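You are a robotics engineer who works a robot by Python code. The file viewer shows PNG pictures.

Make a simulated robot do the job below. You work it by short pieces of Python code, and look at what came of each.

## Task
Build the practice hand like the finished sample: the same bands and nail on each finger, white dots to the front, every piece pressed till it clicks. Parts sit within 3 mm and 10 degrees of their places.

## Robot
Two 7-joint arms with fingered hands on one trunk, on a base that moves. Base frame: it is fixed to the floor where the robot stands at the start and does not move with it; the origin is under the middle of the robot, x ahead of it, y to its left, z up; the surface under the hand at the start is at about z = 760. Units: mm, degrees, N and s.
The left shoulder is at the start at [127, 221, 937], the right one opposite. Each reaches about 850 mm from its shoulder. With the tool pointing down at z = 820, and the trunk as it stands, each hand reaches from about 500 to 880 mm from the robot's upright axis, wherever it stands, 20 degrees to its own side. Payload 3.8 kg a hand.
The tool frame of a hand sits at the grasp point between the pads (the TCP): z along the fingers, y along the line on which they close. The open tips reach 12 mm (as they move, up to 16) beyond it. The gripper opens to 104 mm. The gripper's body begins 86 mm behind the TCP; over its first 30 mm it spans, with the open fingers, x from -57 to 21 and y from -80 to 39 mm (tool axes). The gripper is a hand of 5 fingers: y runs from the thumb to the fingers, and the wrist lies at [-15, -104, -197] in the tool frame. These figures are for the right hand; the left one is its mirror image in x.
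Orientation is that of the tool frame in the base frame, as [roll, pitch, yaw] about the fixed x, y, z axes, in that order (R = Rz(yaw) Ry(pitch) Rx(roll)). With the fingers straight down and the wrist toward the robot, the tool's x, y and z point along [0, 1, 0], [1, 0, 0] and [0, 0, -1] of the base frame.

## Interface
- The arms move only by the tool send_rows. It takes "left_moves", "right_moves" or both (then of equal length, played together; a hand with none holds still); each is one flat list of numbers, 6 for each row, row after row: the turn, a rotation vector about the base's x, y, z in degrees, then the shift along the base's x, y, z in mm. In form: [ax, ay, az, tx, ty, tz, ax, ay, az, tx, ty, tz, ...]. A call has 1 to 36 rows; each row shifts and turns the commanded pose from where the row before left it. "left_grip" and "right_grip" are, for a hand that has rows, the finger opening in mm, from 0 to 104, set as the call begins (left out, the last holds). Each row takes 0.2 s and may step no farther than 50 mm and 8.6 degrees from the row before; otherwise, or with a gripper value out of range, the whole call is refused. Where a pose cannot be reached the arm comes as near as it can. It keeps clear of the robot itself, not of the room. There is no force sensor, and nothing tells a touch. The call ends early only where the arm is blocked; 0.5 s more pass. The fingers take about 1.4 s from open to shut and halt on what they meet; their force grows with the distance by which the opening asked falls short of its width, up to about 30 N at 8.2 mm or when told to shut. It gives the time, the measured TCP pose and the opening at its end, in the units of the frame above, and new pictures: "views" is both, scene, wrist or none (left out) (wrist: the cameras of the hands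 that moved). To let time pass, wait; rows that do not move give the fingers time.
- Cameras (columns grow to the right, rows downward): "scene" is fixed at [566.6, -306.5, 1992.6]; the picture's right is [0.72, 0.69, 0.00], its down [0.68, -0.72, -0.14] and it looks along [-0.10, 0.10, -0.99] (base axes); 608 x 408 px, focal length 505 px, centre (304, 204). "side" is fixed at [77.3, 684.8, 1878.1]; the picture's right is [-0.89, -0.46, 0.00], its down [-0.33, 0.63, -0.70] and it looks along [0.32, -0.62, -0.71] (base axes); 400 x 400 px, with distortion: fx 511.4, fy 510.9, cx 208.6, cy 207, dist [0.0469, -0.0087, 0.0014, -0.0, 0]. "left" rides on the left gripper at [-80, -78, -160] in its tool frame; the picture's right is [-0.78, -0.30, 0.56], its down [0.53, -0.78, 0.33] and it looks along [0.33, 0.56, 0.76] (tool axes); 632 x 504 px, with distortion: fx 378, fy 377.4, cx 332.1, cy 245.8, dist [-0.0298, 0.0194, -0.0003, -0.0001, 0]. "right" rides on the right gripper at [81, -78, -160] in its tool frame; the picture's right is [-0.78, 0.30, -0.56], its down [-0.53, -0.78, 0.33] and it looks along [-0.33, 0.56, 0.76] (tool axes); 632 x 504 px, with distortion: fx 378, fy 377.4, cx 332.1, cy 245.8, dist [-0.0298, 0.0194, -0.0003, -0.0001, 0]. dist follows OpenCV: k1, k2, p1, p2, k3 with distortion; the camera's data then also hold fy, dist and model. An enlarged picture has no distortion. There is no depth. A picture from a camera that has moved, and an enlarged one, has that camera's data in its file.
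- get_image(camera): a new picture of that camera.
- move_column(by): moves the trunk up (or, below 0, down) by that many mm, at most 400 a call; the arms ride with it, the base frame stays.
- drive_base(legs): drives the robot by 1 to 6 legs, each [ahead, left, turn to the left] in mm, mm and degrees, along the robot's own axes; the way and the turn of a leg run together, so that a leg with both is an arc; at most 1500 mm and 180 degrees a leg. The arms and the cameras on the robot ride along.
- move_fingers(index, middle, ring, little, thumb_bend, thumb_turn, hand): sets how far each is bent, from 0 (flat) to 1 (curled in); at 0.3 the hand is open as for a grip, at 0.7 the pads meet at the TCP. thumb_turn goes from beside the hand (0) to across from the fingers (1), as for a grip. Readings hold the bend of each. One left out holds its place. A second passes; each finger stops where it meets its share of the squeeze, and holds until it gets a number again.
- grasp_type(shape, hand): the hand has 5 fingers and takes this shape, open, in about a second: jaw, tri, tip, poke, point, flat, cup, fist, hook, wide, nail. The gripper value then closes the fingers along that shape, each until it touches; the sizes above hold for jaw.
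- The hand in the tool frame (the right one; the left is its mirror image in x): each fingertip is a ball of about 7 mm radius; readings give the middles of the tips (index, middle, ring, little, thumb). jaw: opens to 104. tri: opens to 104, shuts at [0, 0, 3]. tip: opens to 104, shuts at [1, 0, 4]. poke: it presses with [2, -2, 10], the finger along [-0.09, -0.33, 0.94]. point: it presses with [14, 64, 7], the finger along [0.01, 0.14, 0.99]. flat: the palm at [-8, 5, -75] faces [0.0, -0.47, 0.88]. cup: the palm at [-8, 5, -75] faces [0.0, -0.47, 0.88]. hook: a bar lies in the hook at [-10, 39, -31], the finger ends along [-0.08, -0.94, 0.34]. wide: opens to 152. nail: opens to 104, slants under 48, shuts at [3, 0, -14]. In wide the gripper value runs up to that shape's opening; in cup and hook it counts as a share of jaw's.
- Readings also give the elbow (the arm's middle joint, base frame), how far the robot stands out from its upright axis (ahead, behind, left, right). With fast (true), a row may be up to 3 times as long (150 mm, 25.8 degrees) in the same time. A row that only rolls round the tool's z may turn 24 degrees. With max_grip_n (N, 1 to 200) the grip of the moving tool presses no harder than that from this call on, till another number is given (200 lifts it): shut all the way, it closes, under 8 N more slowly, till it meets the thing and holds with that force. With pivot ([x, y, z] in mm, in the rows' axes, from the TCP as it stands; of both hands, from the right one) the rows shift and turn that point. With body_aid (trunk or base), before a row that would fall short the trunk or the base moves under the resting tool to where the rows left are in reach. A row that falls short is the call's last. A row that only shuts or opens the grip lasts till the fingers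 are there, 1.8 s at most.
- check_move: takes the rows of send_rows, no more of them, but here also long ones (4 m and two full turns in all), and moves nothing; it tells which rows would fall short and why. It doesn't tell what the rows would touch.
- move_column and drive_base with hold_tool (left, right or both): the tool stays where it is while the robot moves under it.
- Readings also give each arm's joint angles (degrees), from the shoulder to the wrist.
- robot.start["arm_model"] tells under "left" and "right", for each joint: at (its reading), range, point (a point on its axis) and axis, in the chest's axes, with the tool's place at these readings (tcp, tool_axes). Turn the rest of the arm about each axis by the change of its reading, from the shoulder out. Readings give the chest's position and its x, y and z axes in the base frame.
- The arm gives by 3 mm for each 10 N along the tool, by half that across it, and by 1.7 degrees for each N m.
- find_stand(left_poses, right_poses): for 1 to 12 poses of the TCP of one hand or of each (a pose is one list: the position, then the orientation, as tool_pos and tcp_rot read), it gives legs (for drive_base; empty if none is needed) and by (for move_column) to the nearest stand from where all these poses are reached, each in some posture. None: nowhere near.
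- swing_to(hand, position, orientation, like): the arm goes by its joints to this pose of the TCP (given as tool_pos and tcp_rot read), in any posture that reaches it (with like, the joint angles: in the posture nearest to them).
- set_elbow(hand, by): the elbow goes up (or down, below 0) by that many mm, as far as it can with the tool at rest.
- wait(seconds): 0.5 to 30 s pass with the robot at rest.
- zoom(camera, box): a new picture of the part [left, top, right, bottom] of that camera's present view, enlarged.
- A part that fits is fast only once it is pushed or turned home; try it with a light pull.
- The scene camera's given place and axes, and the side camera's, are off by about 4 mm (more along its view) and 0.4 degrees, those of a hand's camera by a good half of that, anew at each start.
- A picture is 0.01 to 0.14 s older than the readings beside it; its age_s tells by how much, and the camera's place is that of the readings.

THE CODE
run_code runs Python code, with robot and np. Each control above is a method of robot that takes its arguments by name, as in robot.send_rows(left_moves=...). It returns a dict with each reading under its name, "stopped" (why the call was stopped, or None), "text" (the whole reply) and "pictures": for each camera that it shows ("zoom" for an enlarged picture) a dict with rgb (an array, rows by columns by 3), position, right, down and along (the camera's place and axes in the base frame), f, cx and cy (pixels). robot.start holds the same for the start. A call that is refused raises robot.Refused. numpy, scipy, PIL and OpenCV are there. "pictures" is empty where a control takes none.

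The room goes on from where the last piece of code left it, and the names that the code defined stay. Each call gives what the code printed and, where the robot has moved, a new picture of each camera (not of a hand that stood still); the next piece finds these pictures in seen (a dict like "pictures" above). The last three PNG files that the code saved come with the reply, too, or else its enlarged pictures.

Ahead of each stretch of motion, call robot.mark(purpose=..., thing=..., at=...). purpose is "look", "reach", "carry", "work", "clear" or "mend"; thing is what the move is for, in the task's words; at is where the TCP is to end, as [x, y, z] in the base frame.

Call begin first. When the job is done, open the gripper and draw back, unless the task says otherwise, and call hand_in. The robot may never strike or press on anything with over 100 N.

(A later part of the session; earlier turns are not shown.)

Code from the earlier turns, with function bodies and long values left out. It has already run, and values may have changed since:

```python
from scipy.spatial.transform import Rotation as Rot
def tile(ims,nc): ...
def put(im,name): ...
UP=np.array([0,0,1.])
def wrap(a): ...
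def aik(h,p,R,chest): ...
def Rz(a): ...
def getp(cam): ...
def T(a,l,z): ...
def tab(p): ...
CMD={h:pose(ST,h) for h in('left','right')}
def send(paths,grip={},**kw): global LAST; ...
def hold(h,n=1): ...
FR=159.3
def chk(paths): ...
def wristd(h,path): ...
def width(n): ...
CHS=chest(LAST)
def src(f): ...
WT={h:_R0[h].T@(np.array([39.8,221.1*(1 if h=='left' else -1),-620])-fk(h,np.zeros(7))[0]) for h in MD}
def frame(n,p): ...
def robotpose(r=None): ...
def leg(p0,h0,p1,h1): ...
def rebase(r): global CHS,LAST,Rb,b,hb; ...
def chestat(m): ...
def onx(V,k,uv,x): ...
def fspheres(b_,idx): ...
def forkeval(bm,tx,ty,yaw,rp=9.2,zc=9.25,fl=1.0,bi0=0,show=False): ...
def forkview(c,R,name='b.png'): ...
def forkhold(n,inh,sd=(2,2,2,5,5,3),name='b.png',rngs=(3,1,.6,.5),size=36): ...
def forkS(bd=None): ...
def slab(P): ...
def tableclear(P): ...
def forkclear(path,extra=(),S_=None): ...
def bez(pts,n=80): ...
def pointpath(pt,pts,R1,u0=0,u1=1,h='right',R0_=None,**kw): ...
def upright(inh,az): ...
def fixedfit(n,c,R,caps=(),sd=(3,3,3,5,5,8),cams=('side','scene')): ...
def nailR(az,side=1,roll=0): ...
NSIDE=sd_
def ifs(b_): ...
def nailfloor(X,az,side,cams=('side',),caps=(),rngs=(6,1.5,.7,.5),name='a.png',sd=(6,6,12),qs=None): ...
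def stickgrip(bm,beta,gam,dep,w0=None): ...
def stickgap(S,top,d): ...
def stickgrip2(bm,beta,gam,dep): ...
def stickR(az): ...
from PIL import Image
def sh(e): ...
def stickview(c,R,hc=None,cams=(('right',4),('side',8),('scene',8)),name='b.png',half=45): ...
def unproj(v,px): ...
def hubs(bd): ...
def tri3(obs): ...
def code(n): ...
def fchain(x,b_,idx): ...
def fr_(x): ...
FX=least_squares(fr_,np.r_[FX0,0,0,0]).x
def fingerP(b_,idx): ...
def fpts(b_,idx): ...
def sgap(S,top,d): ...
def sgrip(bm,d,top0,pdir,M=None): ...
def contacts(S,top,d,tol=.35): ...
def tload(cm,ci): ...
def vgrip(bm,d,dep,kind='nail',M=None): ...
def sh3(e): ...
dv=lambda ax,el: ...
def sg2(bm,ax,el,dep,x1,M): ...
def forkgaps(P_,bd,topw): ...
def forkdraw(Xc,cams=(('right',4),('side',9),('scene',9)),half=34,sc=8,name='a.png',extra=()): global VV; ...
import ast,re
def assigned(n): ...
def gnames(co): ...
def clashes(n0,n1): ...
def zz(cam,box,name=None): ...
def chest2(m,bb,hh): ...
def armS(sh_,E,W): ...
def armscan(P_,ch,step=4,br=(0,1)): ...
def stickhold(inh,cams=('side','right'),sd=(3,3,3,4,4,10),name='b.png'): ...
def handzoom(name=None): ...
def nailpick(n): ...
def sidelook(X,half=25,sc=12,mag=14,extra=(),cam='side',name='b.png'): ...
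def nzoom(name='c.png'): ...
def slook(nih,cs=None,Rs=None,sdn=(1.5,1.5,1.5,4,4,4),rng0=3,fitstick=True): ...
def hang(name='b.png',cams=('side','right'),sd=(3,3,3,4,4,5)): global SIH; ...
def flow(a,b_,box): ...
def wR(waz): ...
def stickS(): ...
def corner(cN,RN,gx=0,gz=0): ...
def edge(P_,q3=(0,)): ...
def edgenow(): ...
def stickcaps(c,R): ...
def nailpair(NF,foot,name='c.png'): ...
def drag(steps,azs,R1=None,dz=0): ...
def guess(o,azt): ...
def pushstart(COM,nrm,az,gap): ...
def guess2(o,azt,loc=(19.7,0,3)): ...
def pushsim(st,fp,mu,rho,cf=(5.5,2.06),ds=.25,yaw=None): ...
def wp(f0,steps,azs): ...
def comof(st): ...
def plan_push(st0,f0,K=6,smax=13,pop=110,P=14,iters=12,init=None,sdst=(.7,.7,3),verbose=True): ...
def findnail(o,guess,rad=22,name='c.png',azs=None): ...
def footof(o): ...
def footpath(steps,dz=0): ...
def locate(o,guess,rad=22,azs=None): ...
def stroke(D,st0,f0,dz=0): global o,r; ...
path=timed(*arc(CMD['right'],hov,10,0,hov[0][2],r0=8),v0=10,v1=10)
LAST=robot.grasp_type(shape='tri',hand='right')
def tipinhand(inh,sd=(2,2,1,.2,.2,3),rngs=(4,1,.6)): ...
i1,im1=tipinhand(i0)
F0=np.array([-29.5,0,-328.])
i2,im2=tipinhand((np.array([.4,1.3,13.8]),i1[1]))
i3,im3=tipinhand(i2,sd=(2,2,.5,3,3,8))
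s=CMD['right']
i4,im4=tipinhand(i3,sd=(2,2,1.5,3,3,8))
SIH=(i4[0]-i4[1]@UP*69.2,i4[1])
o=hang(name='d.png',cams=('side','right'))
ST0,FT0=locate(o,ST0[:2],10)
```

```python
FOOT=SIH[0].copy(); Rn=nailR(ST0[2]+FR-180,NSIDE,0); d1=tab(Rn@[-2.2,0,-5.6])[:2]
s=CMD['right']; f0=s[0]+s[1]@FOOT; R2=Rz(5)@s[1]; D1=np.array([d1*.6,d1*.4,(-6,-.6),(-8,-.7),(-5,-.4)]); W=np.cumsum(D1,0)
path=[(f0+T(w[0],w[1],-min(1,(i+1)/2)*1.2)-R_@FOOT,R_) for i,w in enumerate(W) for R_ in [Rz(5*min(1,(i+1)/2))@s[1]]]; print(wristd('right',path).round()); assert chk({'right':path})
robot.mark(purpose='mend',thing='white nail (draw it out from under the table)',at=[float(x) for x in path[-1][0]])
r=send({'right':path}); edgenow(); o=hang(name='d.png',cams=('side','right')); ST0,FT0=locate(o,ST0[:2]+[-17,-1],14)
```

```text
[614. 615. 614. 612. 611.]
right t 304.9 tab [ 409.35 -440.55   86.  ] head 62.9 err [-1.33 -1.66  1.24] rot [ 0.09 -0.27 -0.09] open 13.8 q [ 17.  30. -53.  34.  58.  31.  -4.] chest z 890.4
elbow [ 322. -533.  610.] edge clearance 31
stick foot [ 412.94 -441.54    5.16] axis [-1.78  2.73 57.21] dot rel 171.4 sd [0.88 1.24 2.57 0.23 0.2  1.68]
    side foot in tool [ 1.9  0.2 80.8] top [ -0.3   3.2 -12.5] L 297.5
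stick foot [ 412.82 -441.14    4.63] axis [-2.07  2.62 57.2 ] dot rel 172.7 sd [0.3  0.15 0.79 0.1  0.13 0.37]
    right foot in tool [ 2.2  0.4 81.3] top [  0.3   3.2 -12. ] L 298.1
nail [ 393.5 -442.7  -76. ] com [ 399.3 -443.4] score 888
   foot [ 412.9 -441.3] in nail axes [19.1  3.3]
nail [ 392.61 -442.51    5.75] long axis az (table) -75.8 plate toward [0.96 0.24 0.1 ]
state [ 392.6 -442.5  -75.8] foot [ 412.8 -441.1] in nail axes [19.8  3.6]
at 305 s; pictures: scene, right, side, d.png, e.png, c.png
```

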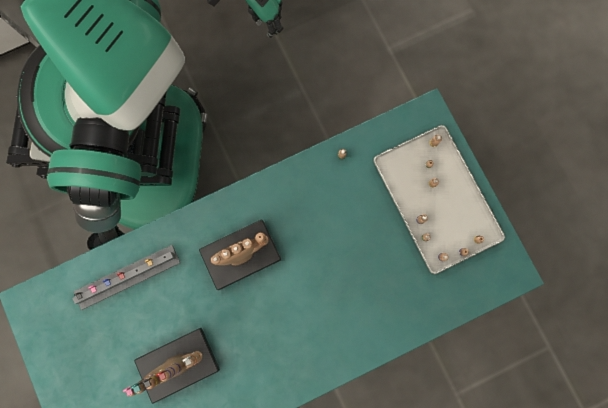

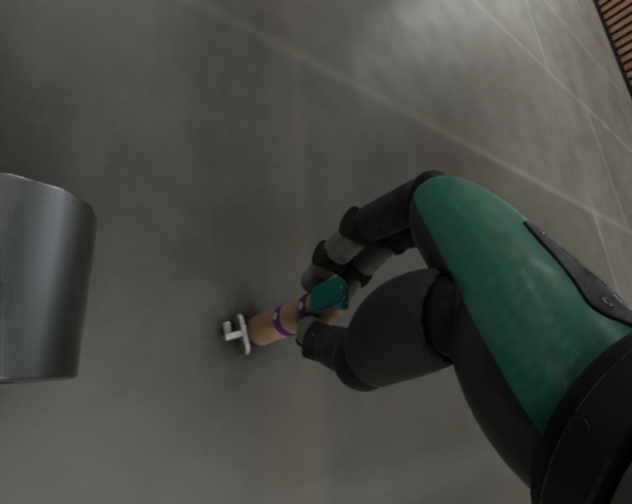

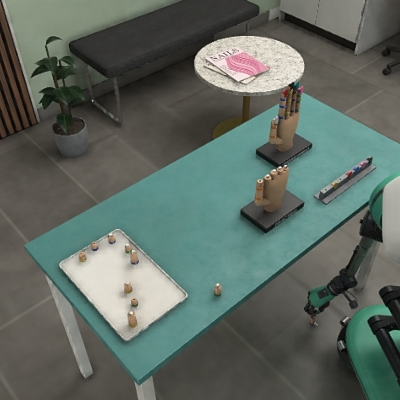

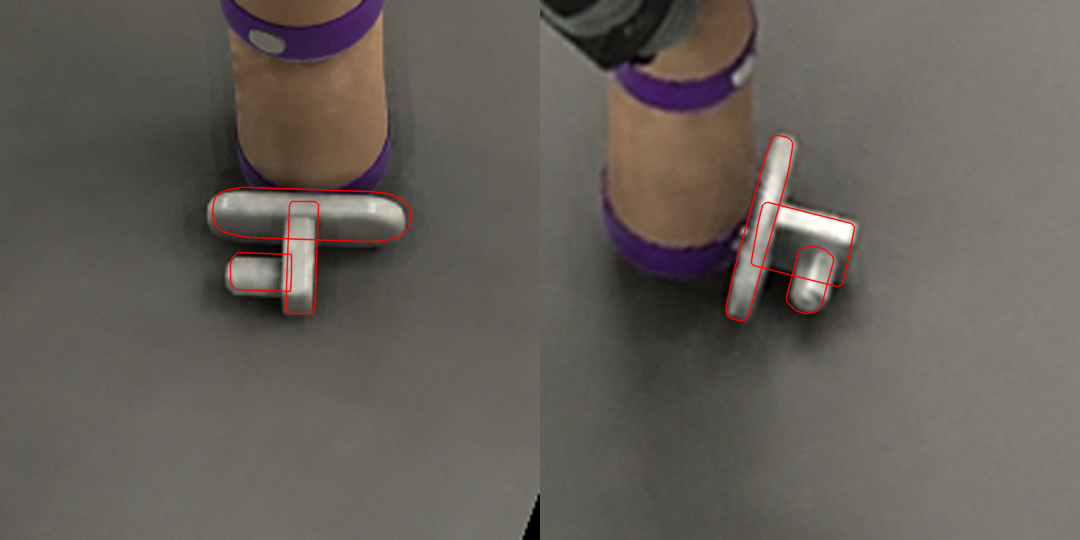

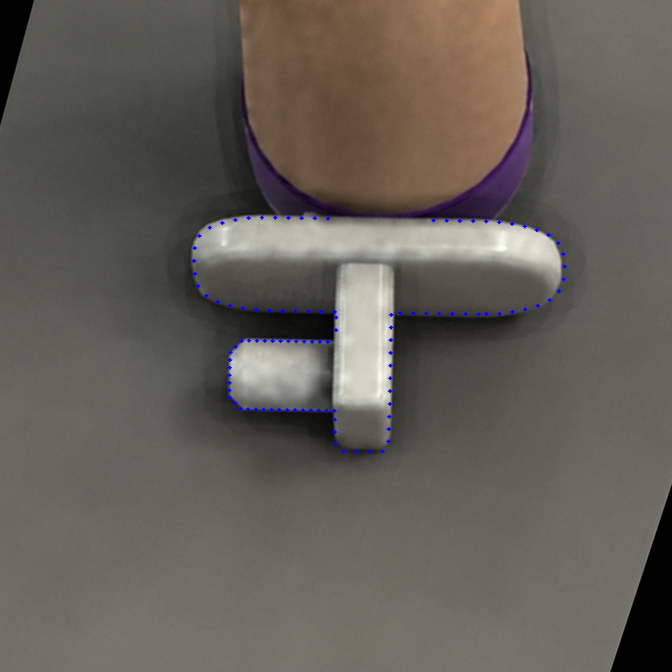

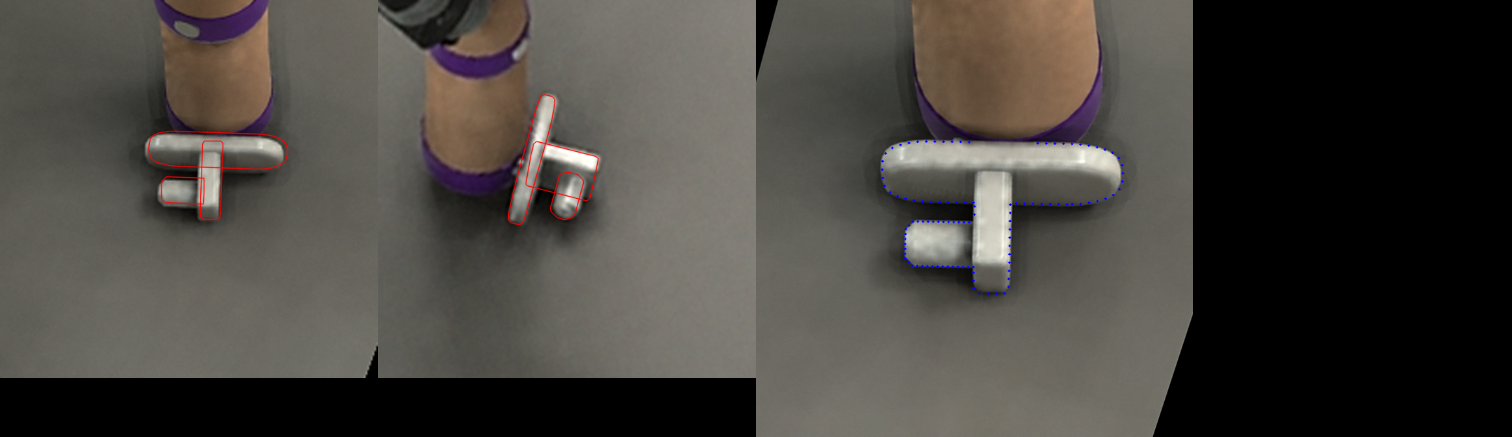

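```python
b,hb=robotpose(); b3=b+T(np.cos(np.radians(186)),np.sin(np.radians(186)),0)*140; lg=leg(b,hb,b3,hb); print(lg)
robot.mark(purpose='mend',thing='white nail (draw it out from under the table)',at=[float(x) for x in CMD['right'][0]+b3-b])
r=robot.drive_base(legs=[lg]); rebase(r); o=hang(name='d.png',cams=('side','right')); ST0,FT0=locate(o,tab(o['right'][0])[:2]+[-20,-1],22)
```

```text
[-82.48749002946792, 113.11858374572425, 0.0]
robot [-171.9 -462.9    0. ] rel heading 60.0 chest [-234.1, -300.3, 892.3] [0.6669, 0.5435, -0.5097] [-1.0, 455.0] stopped None
left t 306.6 tab [-198.48   99.78  641.3 ] head 26.8 err [0. 0. 0.] rot [0. 0. 0.] open 28.0 q [   8.   52.   32.  135. -106.   81.  169.] chest z 892.3
right t 306.6 tab [ 270.2  -454.21   85.4 ] head 62.9 err [0. 0. 0.] rot [0. 0. 0.] open 13.4 q [ 17.  30. -53.  34.  58.  31.  -4.] chest z 892.3
stick foot [ 273.05 -456.29    4.89] axis [-1.06  2.47 57.24] dot rel 173.3 sd [0.69 1.3  2.6  0.24 0.22 4.53]
    side foot in tool [ 1.5  0.3 81. ] top [ -1.9   3.5 -12.2] L 297.7
stick foot [ 271.46 -455.87    4.53] axis [-1.02  2.48 57.24] dot rel 175.3 sd [0.27 0.14 0.74 0.09 0.13 0.35]
    right foot in tool [ 3.1 -0.  81.3] top [ -0.3   3.2 -12. ] L 297.9
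nail [ 253.5 -460.9  -72. ] com [ 259.3 -461.1] score 1037
   foot [ 271.9 -456. ] in nail axes [19.   1.1]
nail [ 251.99 -460.83    5.75] long axis az (table) -73.1 plate toward [0.95 0.29 0.1 ]
state [ 252.  -460.8  -73.1] foot [ 271.5 -455.9] in nail axes [20.   0.9]
at 307 s; pictures: scene, right, left, side, d.png, e.png, c.png
```

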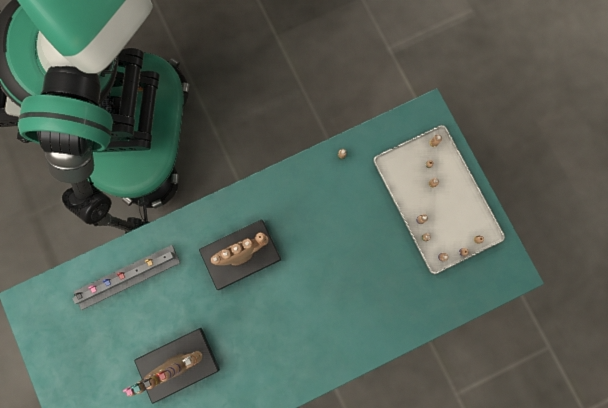

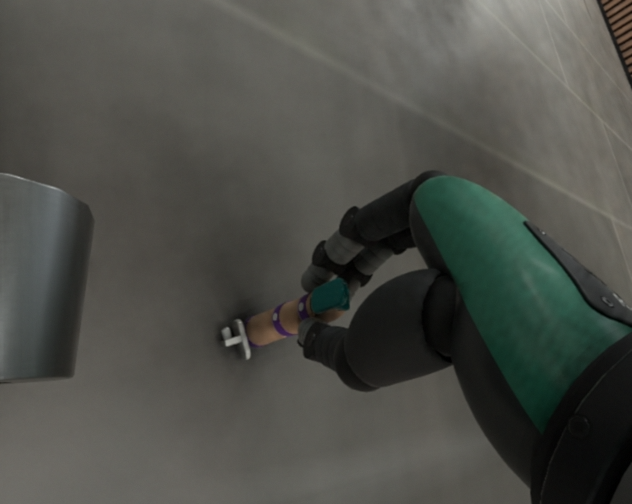

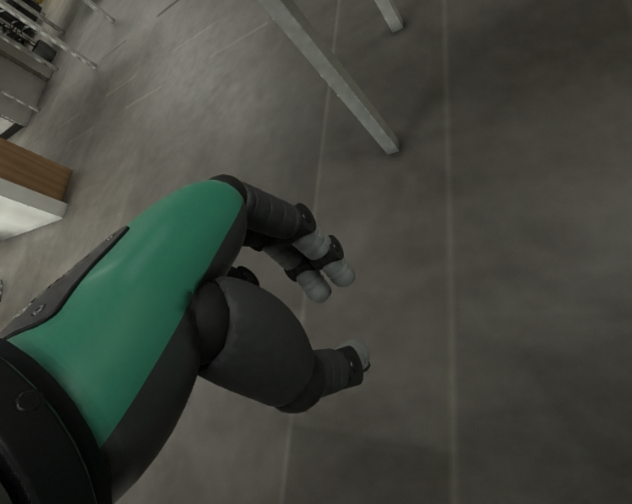

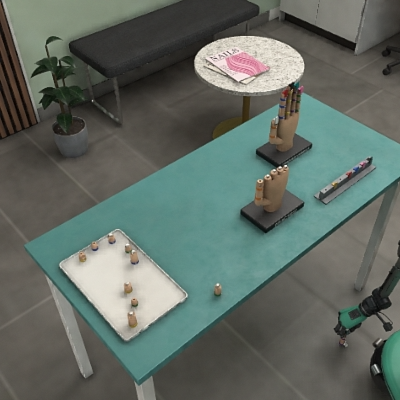

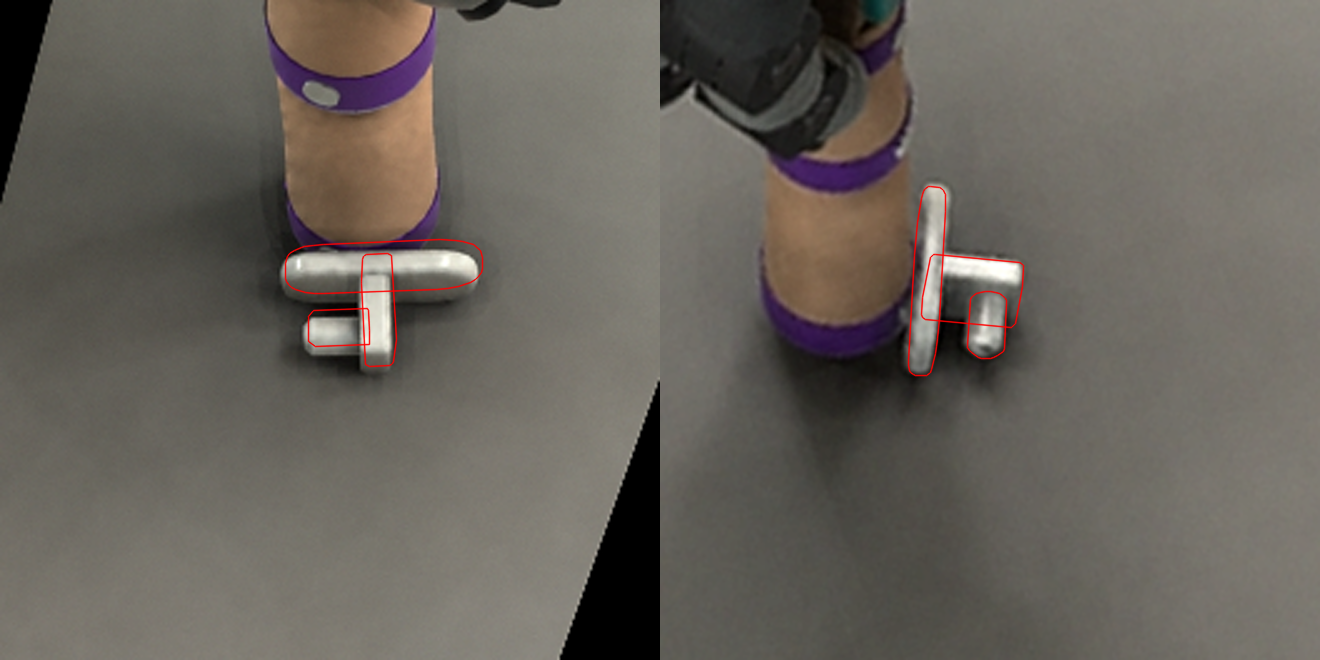

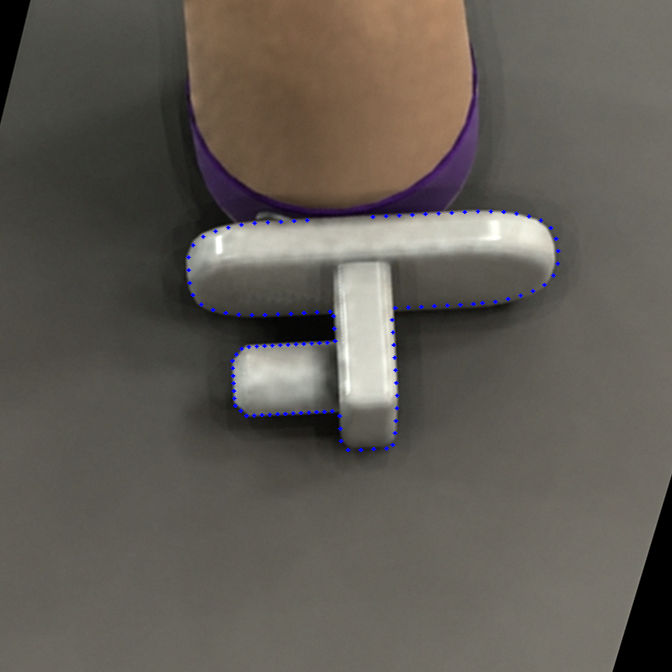

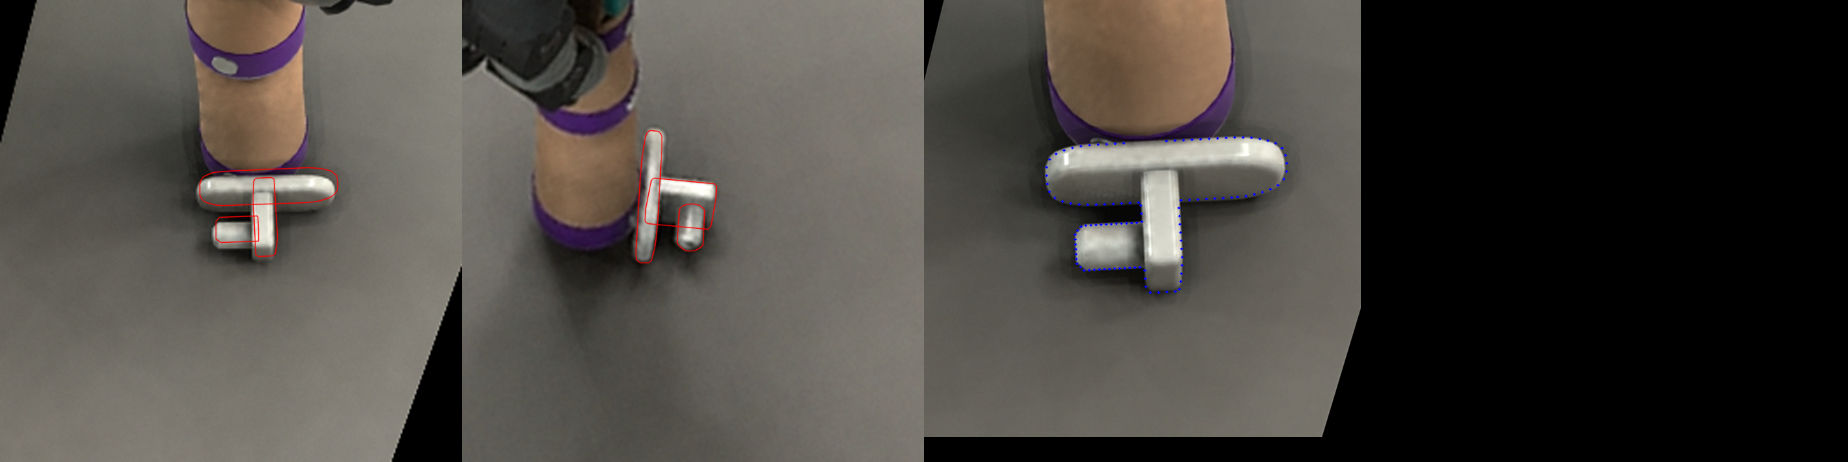

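```python
NF=nailfloor(T(ST0[0]+.7,ST0[1],5.75),ST0[2]+FR-180,NSIDE,cams=('side',),caps=stickcaps(*o['side']),rngs=(2.5,1.2,.7,.5),name='e.png',sd=(2,2,4))
SH=CHS[0]+CHS[1]@[39.6,-221.1,0]; print(tab(SH))
def fingerP(b_,idx):
    if idx:
        th=np.radians(55-108*b_); u=np.array([np.sin(th),np.cos(th)]); P=np.array([25.2,-77.8])+np.array([0,47.2,72.9,89.2])[:,None]*u
        xt=np.interp(b_,[0,.16,.3],[11.7,8,6]); x0=11
    else:
        P=fchain(FX,b_,0); xt=np.interp(b_,[0,.3],[-9,-10.3]); x0=-9.5
    return np.c_[x0+(xt-x0)*np.array([0,.52,.82,1]),P]
print([fingerP(x,1).round(1).tolist() for x in(0,.16,.3)],[fingerP(x,0)[3].round(1).tolist() for x in(0,.1,.15,.2)])
def tippts(b_,idx):
    P=fingerP(b_,idx); o=[[*(P[2]+(P[3]-P[2])*t),7.0,1+t] for t in np.linspace(0,1,18)]; th=np.radians(np.arange(0,360,15))
    for s in(-1,1): o+=[[P[2][0]+s*6.6,P[2][1]+6.9*np.cos(t),P[2][2]+6.9*np.sin(t),.3,12] for t in th]
    u=P[3]-P[2]; u/=np.linalg.norm(u); dn=np.array([0,u[2],-u[1]])
    o+=[[*(P[3]+dn*7.1+u*a+np.array([s,0,0])),.7,20] for a in(-3,-1,1,3,4.5) for s in(-3.8,-2,0,2,3.8)]
    return np.array(o)
BOX=[(np.array([6.85,-6.6,-10.3]),np.array([9.8,6.6,16.2])),(np.array([-4.1,-5.4,0]),np.array([6.85,5.4,3.85]))]
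def ngap(Sn):
    X=Sn[:,:3]; qs=[np.clip(X,lo,hi) for lo,hi in BOX]; rr=np.linalg.norm(X[:,:2],axis=1); qs.append(np.c_[X[:,:2]*np.minimum(1,2.45/rr)[:,None],np.clip(X[:,2],-7.5,0)])
    D=np.array([np.linalg.norm(X-q,axis=1) for q in qs])-Sn[:,3]; k,j=np.unravel_index(D.argmin(),D.shape); v=X[j]-qs[k][j]; return D[k,j],qs[k][j],v/max(np.linalg.norm(v),1e-9),Sn[j,4],k
TP={(i,round(x,3)):tippts(x,i) for i in(0,1) for x in np.arange(0,.4,.005)}
def nailfork(mv,bf,plate_fixed,al,ta,psi,zc,cN=None,RN=None,fl=.3):
    """mv: the closing finger (1 index, 0 middle); the other stays at bf"""
    cN=NF[0] if cN is None else cN; RN=NF[1] if RN is None else RN
    Fx=TP[1-mv,round(bf,3)]; cf=Fx[17,:3]; bs=np.arange(0,.4,.005); ds=np.array([np.linalg.norm(TP[mv,round(x,3)][17,:3]-cf) for x in bs]); k0=ds.argmin()
    if ds[0]<29.5: return None
    bc=np.interp(-27.9,-ds[:k0],bs[:k0]); cm=fingerP(bc,mv)[3]; pl=(cm-cf)/np.linalg.norm(cm-cf); mid=(cm+cf)/2; n=mid-WT['right']; n-=pl*(n@pl); n/=np.linalg.norm(n)
    sg=-1 if plate_fixed else 1; xh=RN[:,0]*[1,1,0]; xh/=np.linalg.norm(xh); pw=Rz(psi)@xh*sg
    R=frame(-UP,pw)@frame(n,pl).T; R=Rot.from_rotvec(pw*np.radians(ta)).as_matrix()@Rot.from_rotvec(np.cross(UP,pw)*np.radians(al)).as_matrix()@R
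    b0=max(0,round((bc-.035)/.005)*.005); low=min(((S[:,:3]@R.T)[:,2]-S[:,3]).min() for S in [Fx]+[TP[mv,round(x,3)] for x in np.arange(b0,bc+.02,.005)])
    p=cN+RN@[2.85,0,zc]-R@mid; p[2]=fl-low; toN=lambda S,p:np.c_[(S[:,:3]@R.T+p-cN)@RN,S[:,3:]]
    p=p-pw*4
    for _ in range(5): gf=ngap(toN(Fx,p)); p=p+pw*gf[0]
    prev=None
    for x in np.arange(0,bc+.03,.005):
        gm=ngap(toN(TP[mv,round(x,3)],p))
        if gm[0]<0: break
        prev=gm
    if prev is None or gm[0]>0: return None
    ln=gm[1]-gf[1]; ln/=np.linalg.norm(ln); W=p+R@WT['right']
    return dict(bc=x-.005*(-gm[0])/(prev[0]-gm[0]),cone=(np.degrees(np.arccos(-gf[2]@ln)),np.degrees(np.arccos(gm[2]@ln))),cf=gf[1],cm=gm[1],kf=gf[3],km=gm[3],hf=(p+R@cf)[2],hm=(p+R@cm)[2],d=np.linalg.norm(W-SH),p=p,R=R,W=W,open=ngap(toN(TP[mv,0.],p))[0],pw=pw)
def shn(e): return 'none' if e is None else f"bc {e['bc']:.3f} cone {e['cone'][0]:.0f}/{e['cone'][1]:.0f} cf {e['cf'].round(1)} cm {e['cm'].round(1)} parts {e['kf']:.2f}/{e['km']:.2f} h {e['hf']:.1f}/{e['hm']:.1f} d {e['d']:.0f} open {e['open']:.1f} wrist {tab(e['W']).round()}"
out=[]
for mv,bfs in((1,(.12,.14,.17,.2,.24)),(0,(.16,.2,.25,.3))):
    for bf in bfs:
        for pf in(0,1):
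            rs=[(al,ta,e) for al in(-9,-6,-3,0,3,6,9) for ta in(-10,-5,0,5,10) for e in [nailfork(mv,bf,pf,al,ta,0,1.5)] if e and e['d']<621]
            if rs: al,ta,e=min(rs,key=lambda t:max(t[2]['cone'])); print('mv',mv,'bf',bf,'plate fixed',pf,'al',al,'ta',ta,shn(e))
            else: print(mv,bf,pf,'out of reach',shn(nailfork(mv,bf,pf,0,0,0,1.5)))
```

```text
nail [ 253.3  -461.03    5.75] long axis az (table) -75.0 plate toward [0.96 0.26 0.1 ]
[  95.53 -445.1   872.21]
[[[11.0, 25.2, -77.8], [11.4, 63.9, -50.7], [11.6, 84.9, -36.0], [11.7, 98.3, -26.6]], [[11.0, 25.2, -77.8], [9.4, 54.1, -40.5], [8.5, 69.8, -20.1], [8.0, 79.8, -7.2]], [[11.0, 25.2, -77.8], [8.4, 43.3, -34.2], [6.9, 53.2, -10.5], [6.0, 59.5, 4.6]]] [[-9.0, 104.6, -22.2], [-9.4, 92.0, -8.7], [-9.6, 84.3, -3.7], [-9.9, 76.2, 0.1]]
mv 1 bf 0.12 plate fixed 0 al -6 ta -5 bc 0.008 cone 21/6 cf [-4.1  5.4  2.6] cm [9.8 4.  2.6] parts 1.71/2.00 h 8.4/11.3 d 621 open 1.0 wrist [ 270. -434.  277.]
mv 1 bf 0.12 plate fixed 1 al -3 ta -5 bc 0.000 cone 12/8 cf [ 9.8  6.6 -0.1] cm [-4.1  5.4  0. ] parts 1.53/2.00 h 8.6/10.1 d 614 open 0.0 wrist [ 230. -493.  275.]
mv 1 bf 0.14 plate fixed 0 al -6 ta -10 bc 0.024 cone 22/5 cf [-4.1  5.4  2.6] cm [9.8 4.2 2.6] parts 1.71/2.00 h 8.4/11.3 d 620 open 3.2 wrist [ 255. -414.  274.]
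mv 1 bf 0.14 plate fixed 1 al -3 ta -5 bc 0.016 cone 13/11 cf [ 9.8  6.6 -0.5] cm [-4.1  5.4  0. ] parts 1.53/2.00 h 8.9/10.3 d 615 open 2.4 wrist [ 238. -491.  276.]
mv 1 bf 0.17 plate fixed 0 al -6 ta -5 bc 0.049 cone 24/4 cf [-4.1  5.4  3.2] cm [9.8 4.5 2.7] parts 1.71/2.00 h 8.8/11.7 d 614 open 6.6 wrist [ 247. -440.  277.]
mv 1 bf 0.17 plate fixed 1 al -3 ta 0 bc 0.039 cone 19/19 cf [ 9.8  6.6 -2. ] cm [-4.1  5.4  0. ] parts 1.47/2.00 h 9.1/10.6 d 614 open 6.1 wrist [ 247. -464.  277.]
mv 1 bf 0.2 plate fixed 0 al 0 ta -5 bc 0.069 cone 23/14 cf [-4.1  5.4  3.8] cm [9.8 2.1 3.3] parts 1.65/2.00 h 9.4/9.4 d 619 open 9.5 wrist [ 257. -438.  275.]
mv 1 bf 0.2 plate fixed 1 al 0 ta 0 bc 0.059 cone 24/24 cf [ 9.8  6.6 -3. ] cm [-4.1  5.4  0. ] parts 1.41/1.94 h 9.4/9.4 d 616 open 9.3 wrist [ 251. -463.  276.]
mv 1 bf 0.24 plate fixed 0 al 3 ta -5 bc 0.097 cone 23/18 cf [-4.1  5.4  3.8] cm [9.8 0.9 3.6] parts 1.59/2.00 h 9.6/8.2 d 618 open 13.6 wrist [ 245. -441.  273.]
mv 1 bf 0.24 plate fixed 1 al 9 ta -5 bc 0.090 cone 33/22 cf [ 9.8  6.6 -2.9] cm [-4.1  4.5  0. ] parts 1.41/1.88 h 11.8/7.5 d 619 open 14.2 wrist [ 241. -490.  272.]
mv 0 bf 0.16 plate fixed 0 al 9 ta 10 bc 0.021 cone 9/2 cf [-4.1  4.4  0.2] cm [9.8 6.6 0.2] parts 20.00/1.65 h 12.3/8.0 d 619 open 2.5 wrist [ 237. -515.  273.]
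0 0.16 1 out of reach bc 0.010 cone 28/3 cf [ 9.8 -1.9  2.5] cm [-4.1  5.4  3.8] parts 20.00/1.76 h 8.0/8.0 d 648 open 1.5 wrist [ 328. -442.  267.]
mv 0 bf 0.2 plate fixed 0 al 6 ta 10 bc 0.060 cone 6/2 cf [-4.1  5.1  0.3] cm [9.8 6.6 0.1] parts 20.00/1.65 h 10.7/7.9 d 620 open 7.4 wrist [ 217. -520.  269.]
0 0.2 1 out of reach bc 0.049 cone 30/7 cf [ 9.8 -2.3  2.1] cm [-4.1  5.4  3.8] parts 20.00/1.76 h 7.7/7.7 d 653 open 7.6 wrist [ 334. -441.  265.]
mv 0 bf 0.25 plate fixed 0 al 3 ta 5 bc 0.109 cone 5/5 cf [-4.1 -0.2  1. ] cm [ 9.8  0.3 -0. ] parts 20.00/2.00 h 9.0/7.5 d 618 open 12.1 wrist [ 194. -502.  265.]
0 0.25 1 out of reach bc 0.098 cone 31/21 cf [ 9.8 -2.8  1.7] cm [-4.1  5.4  3.8] parts 20.00/1.82 h 7.5/7.5 d 657 open 15.1 wrist [ 338. -440.  262.]
mv 0 bf 0.3 plate fixed 0 al 0 ta 0 bc 0.155 cone 9/9 cf [-4.1 -1.   1.7] cm [9.8 0.7 0.1] parts 20.00/2.00 h 8.2/8.2 d 619 open 17.4 wrist [ 174. -484.  260.]
0 0.3 1 out of reach bc 0.148 cone 31/29 cf [ 9.8 -2.6  1.3] cm [-4.1  5.4  3.8] parts 20.00/1.88 h 8.2/8.2 d 659 open 22.8 wrist [ 339. -440.  260.]
at 307 s; pictures: e.png
```

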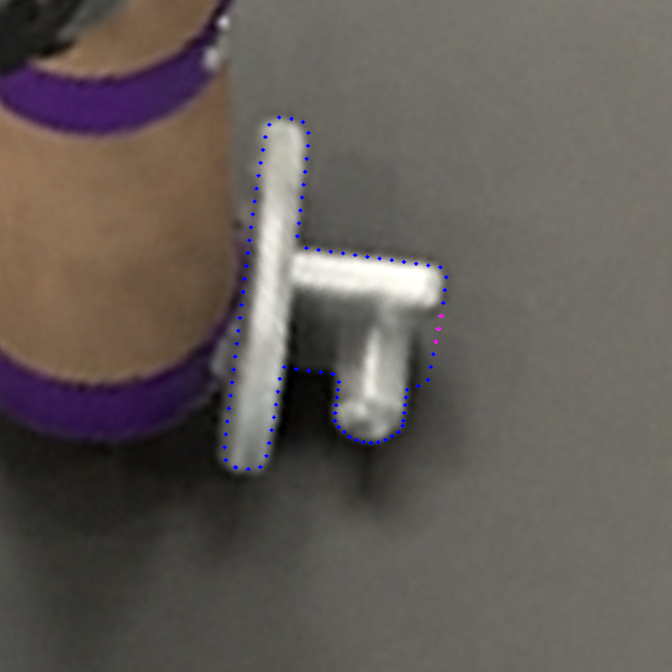

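```python
import inspect
names=[k for k,v in globals().items() if callable(v) and getattr(v,'__module__',None) in (None,'__main__', '__robot__') or (inspect.isfunction(v))]
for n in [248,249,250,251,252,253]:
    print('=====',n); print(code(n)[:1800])
q=getp('side'); Image.fromarray(q['rgb']).resize((800,800)).save('a.png')
q=getp('scene'); Image.fromarray(q['rgb']).resize((1216,816)).save('b.png')
q=getp('right'); Image.fromarray(q['rgb']).save('c.png')
```

```text
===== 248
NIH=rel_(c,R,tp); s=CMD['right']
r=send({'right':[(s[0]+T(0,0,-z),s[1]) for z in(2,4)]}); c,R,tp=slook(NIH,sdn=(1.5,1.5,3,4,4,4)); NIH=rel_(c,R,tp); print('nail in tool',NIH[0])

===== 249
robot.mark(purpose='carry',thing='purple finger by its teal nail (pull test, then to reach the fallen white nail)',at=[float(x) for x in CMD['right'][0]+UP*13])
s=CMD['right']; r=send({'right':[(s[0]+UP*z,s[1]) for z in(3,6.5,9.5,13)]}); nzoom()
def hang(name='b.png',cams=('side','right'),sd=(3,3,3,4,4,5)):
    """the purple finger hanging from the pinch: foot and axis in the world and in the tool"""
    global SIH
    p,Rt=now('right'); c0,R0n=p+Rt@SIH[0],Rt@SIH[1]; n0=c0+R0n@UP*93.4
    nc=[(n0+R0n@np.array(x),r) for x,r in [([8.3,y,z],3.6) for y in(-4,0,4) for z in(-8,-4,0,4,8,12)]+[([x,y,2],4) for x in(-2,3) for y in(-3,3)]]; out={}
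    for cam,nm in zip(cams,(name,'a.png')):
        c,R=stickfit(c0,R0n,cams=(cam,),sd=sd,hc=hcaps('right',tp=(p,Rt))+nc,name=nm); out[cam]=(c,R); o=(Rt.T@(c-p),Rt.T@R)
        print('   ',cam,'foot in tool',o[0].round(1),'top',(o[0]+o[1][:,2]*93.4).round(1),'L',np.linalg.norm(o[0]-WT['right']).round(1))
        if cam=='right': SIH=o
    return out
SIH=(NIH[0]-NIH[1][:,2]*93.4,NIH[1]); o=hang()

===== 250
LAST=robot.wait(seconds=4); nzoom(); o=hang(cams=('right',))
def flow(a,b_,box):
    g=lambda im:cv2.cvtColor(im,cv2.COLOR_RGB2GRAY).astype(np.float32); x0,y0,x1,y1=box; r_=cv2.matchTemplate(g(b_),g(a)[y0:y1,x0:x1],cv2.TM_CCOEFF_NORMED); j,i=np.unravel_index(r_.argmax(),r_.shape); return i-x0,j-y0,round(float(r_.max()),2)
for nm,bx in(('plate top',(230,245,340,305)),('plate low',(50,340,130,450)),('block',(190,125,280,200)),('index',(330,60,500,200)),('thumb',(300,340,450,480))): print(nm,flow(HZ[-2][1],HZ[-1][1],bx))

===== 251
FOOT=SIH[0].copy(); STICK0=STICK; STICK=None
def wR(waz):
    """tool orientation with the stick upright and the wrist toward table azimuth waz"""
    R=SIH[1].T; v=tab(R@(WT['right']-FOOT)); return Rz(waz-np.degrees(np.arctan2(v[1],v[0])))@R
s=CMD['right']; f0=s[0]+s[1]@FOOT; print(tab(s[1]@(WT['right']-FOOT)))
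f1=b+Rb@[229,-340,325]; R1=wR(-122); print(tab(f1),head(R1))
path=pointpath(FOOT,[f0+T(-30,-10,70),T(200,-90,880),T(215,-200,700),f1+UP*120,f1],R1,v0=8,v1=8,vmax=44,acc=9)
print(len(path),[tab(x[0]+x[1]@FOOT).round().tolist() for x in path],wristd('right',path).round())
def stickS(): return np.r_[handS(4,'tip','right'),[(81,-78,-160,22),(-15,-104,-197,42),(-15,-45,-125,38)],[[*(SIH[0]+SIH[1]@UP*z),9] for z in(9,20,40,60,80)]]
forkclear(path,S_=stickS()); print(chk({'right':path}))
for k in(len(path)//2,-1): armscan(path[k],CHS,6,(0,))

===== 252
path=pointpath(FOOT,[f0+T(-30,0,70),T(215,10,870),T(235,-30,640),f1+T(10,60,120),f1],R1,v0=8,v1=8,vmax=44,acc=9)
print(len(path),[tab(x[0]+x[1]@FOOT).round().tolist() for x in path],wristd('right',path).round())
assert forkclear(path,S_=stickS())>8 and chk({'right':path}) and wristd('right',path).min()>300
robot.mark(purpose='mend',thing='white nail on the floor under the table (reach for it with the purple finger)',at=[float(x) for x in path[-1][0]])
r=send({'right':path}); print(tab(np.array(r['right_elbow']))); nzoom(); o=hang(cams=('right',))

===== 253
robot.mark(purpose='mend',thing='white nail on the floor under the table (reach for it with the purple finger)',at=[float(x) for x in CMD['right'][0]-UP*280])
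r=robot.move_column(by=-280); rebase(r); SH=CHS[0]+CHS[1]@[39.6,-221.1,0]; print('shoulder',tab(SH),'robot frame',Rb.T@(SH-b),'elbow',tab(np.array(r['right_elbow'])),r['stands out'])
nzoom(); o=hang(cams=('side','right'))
at 307 s; pictures: a.png, b.png, c.png
```

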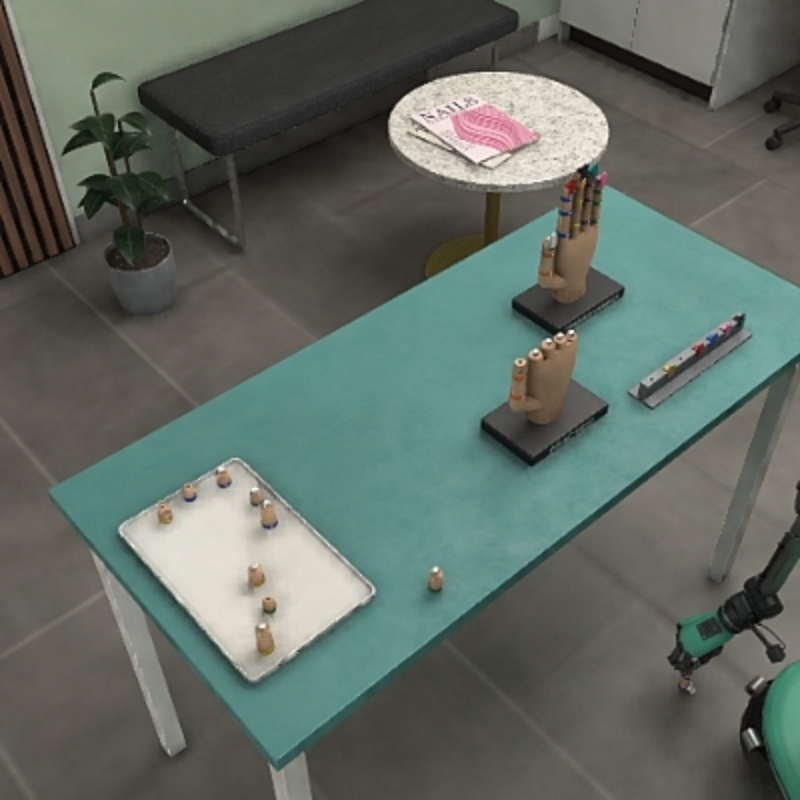

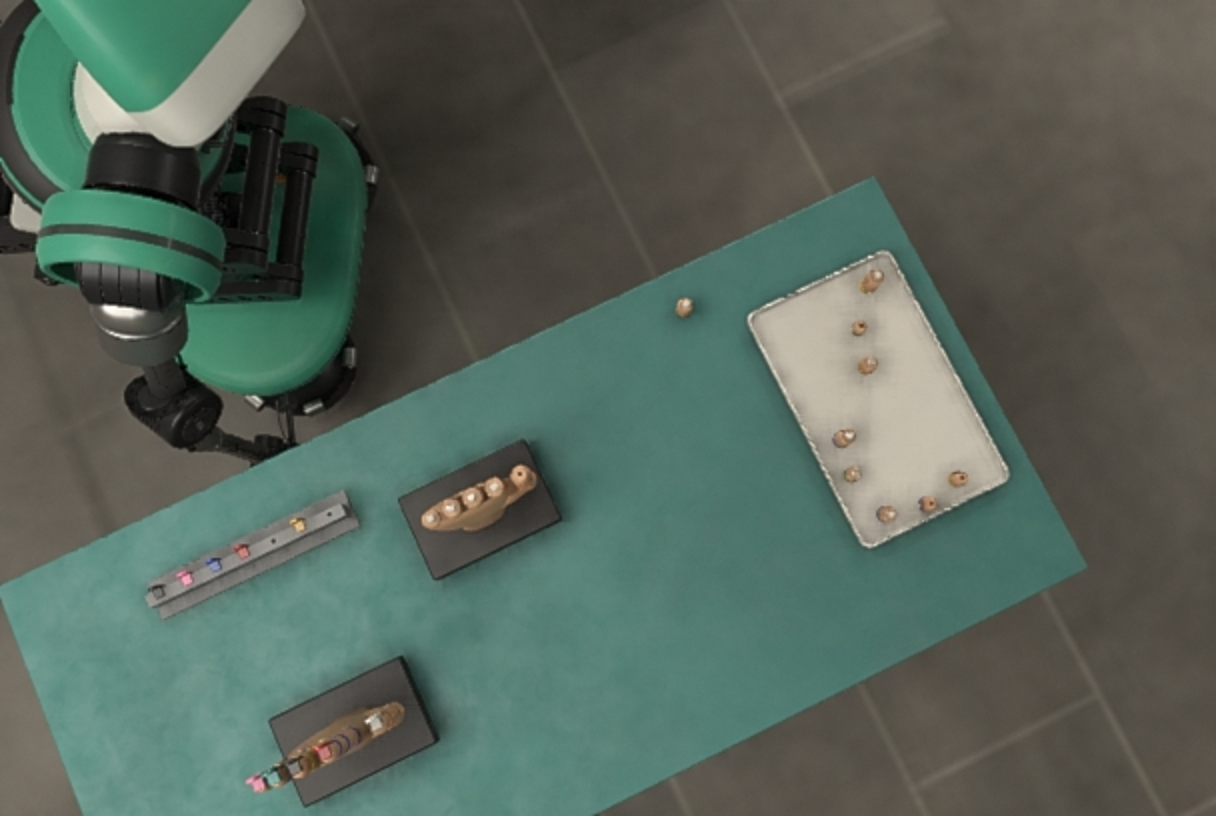

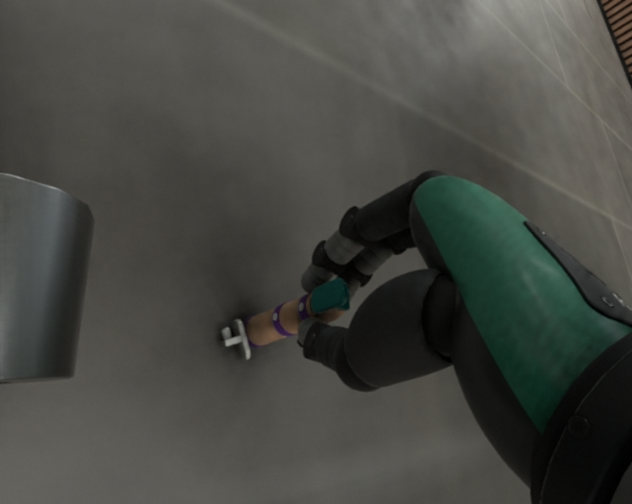

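```python
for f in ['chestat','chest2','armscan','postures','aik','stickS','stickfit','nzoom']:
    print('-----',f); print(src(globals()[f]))
print(tab(np.array(LAST['right_elbow'])), LAST['stands out'])
FOOT=SIH[0].copy(); s=CMD['right']; f0=s[0]+s[1]@FOOT
path=pointpath(FOOT,[f0+T(10,0,3),f0+T(22,4,30),f0+T(15,10,120),f0+T(10,20,230)],s[1],v0=3,v1=10,vmax=44,acc=6)
print(len(path),[tab(x[0]+x[1]@FOOT).round().tolist() for x in path],wristd('right',path).round(),chk({'right':path}))
print([edge(P_,(-60,-30,0)) for P_ in path])
```

```text
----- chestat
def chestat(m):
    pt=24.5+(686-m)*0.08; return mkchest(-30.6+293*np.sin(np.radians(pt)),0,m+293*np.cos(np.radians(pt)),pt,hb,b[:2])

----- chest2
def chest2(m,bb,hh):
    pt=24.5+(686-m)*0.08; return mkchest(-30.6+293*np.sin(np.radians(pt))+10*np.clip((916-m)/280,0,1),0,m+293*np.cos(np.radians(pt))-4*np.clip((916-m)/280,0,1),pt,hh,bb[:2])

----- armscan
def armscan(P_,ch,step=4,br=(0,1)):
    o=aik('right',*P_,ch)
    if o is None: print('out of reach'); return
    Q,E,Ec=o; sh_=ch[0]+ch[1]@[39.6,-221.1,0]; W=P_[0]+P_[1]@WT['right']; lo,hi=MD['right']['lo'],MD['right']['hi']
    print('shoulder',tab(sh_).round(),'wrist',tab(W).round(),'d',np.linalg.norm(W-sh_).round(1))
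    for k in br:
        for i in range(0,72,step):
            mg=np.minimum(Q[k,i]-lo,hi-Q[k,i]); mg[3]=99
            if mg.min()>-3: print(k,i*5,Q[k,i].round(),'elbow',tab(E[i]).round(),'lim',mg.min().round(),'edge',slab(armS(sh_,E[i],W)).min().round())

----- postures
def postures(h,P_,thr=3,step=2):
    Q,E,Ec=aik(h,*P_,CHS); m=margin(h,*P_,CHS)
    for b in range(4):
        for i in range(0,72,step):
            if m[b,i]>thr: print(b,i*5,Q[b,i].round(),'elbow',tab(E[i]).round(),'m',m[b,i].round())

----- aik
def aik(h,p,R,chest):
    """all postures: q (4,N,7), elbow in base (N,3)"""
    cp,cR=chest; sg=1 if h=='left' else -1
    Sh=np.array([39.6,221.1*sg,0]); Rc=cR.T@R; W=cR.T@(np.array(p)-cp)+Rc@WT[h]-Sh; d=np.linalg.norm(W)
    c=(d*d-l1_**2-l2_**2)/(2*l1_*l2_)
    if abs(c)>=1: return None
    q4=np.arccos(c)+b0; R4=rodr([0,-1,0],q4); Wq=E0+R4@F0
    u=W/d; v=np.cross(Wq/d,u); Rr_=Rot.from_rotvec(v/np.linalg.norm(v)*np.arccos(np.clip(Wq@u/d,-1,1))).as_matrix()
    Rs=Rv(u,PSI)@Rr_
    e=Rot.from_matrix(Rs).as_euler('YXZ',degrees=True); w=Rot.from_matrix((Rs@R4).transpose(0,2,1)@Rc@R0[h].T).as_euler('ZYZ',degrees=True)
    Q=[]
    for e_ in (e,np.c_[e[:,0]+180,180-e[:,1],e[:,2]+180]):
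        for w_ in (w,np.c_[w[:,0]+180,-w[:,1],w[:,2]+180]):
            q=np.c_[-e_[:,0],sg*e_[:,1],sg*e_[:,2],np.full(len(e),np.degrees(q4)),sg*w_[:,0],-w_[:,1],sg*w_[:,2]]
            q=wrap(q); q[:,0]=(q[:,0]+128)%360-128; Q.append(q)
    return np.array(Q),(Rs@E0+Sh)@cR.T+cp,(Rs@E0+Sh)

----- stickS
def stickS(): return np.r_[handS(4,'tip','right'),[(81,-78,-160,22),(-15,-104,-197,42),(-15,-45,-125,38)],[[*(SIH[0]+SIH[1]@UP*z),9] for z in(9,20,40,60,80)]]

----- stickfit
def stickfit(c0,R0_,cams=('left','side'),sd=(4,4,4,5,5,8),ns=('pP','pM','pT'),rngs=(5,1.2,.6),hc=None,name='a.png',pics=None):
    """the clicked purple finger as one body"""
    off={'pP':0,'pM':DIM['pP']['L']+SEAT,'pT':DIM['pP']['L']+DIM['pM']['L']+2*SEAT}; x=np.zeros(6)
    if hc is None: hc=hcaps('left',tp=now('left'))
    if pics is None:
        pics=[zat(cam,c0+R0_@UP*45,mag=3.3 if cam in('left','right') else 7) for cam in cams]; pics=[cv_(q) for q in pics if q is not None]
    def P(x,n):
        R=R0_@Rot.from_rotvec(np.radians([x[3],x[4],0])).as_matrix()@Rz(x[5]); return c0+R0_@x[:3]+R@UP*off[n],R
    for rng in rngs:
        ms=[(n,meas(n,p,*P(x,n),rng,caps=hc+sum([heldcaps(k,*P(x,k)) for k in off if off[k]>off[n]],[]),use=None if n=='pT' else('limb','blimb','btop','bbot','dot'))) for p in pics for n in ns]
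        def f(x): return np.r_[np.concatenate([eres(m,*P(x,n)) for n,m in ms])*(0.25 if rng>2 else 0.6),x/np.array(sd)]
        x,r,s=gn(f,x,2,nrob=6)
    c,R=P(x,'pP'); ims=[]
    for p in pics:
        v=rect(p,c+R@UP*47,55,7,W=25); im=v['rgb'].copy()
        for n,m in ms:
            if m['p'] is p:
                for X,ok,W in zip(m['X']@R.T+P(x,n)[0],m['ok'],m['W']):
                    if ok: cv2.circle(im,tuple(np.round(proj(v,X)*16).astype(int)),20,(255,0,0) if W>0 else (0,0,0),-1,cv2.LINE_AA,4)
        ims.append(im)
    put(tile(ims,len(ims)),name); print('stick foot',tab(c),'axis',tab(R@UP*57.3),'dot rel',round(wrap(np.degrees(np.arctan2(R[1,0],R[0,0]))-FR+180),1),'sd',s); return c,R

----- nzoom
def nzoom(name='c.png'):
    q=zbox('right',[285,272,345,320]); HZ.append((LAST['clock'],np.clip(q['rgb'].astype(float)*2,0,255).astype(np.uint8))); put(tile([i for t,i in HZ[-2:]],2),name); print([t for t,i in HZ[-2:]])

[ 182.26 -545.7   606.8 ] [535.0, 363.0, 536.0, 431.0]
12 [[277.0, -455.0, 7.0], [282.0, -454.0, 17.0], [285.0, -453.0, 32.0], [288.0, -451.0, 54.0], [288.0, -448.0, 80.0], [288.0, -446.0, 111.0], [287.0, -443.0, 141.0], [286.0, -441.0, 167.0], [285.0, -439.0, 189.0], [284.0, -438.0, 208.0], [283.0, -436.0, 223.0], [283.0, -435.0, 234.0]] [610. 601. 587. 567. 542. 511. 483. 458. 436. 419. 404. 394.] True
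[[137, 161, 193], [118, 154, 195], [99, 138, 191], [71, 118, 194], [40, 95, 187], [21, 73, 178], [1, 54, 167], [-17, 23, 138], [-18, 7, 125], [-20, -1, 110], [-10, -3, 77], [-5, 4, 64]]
at 307 s; pictures: scene, side
```

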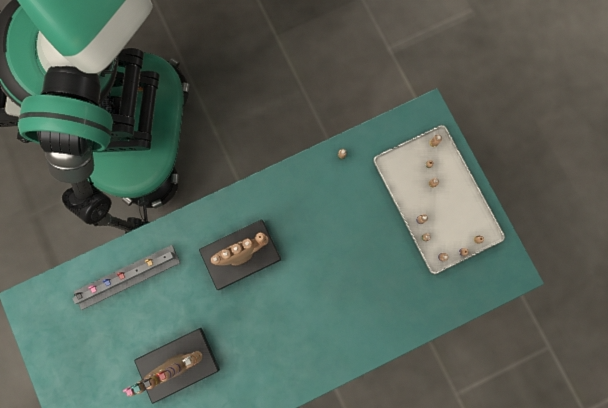

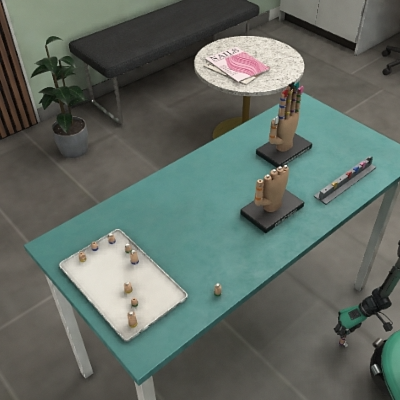

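```python
path=pointpath(FOOT,[f0+T(10,0,3),f0+T(16,2,25),f0+T(4,4,80)],s[1],v0=3,v1=10,vmax=30,acc=6)
print(len(path),[tab(x[0]+x[1]@FOOT).round().tolist() for x in path],wristd('right',path).round(),chk({'right':path}))
print([edge(P_,(-60,-45,-30)) for P_ in path])
for m in (636,700,770,840,916):
    ch=chest2(m,b,hb); P_=(path[-1][0]+UP*(m-636),path[-1][1]); o=aik('right',*P_,ch); sh_=ch[0]+ch[1]@[39.6,-221.1,0]; W=P_[0]+P_[1]@WT['right']
    print(m,ch[0][2].round(),tab(sh_).round(),np.linalg.norm(W-sh_).round(),None if o is None else [round(slab(armS(sh_,o[1][np.abs(wrap(o[0][0,:,2]-q)).argmin()],W)).min()) for q in(-60,-45,-30,0)])
```

```text
6 [[278.0, -455.0, 8.0], [282.0, -454.0, 18.0], [283.0, -453.0, 36.0], [282.0, -452.0, 56.0], [279.0, -452.0, 72.0], [277.0, -451.0, 84.0]] [609. 600. 583. 563. 547. 535.] True
[[137, 146, 161], [116, 133, 153], [96, 111, 137], [70, 88, 119], [58, 78, 101], [41, 61, 98]]
636 889.0 [  97. -440.  871.] 534.0 [40, 61, 98, 194]
700 966.0 [  84. -461.  950.] 549.0 [57, 78, 101, 187]
770 1047.0 [  71. -485. 1035.] 563.0 [85, 101, 129, 171]
840 1125.0 [  56. -511. 1117.] 577.0 [104, 115, 123, 147]
916 1207.0 [  40. -539. 1203.] 591.0 [102, 106, 110, 115]
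at 307 s; pictures: scene, side
```

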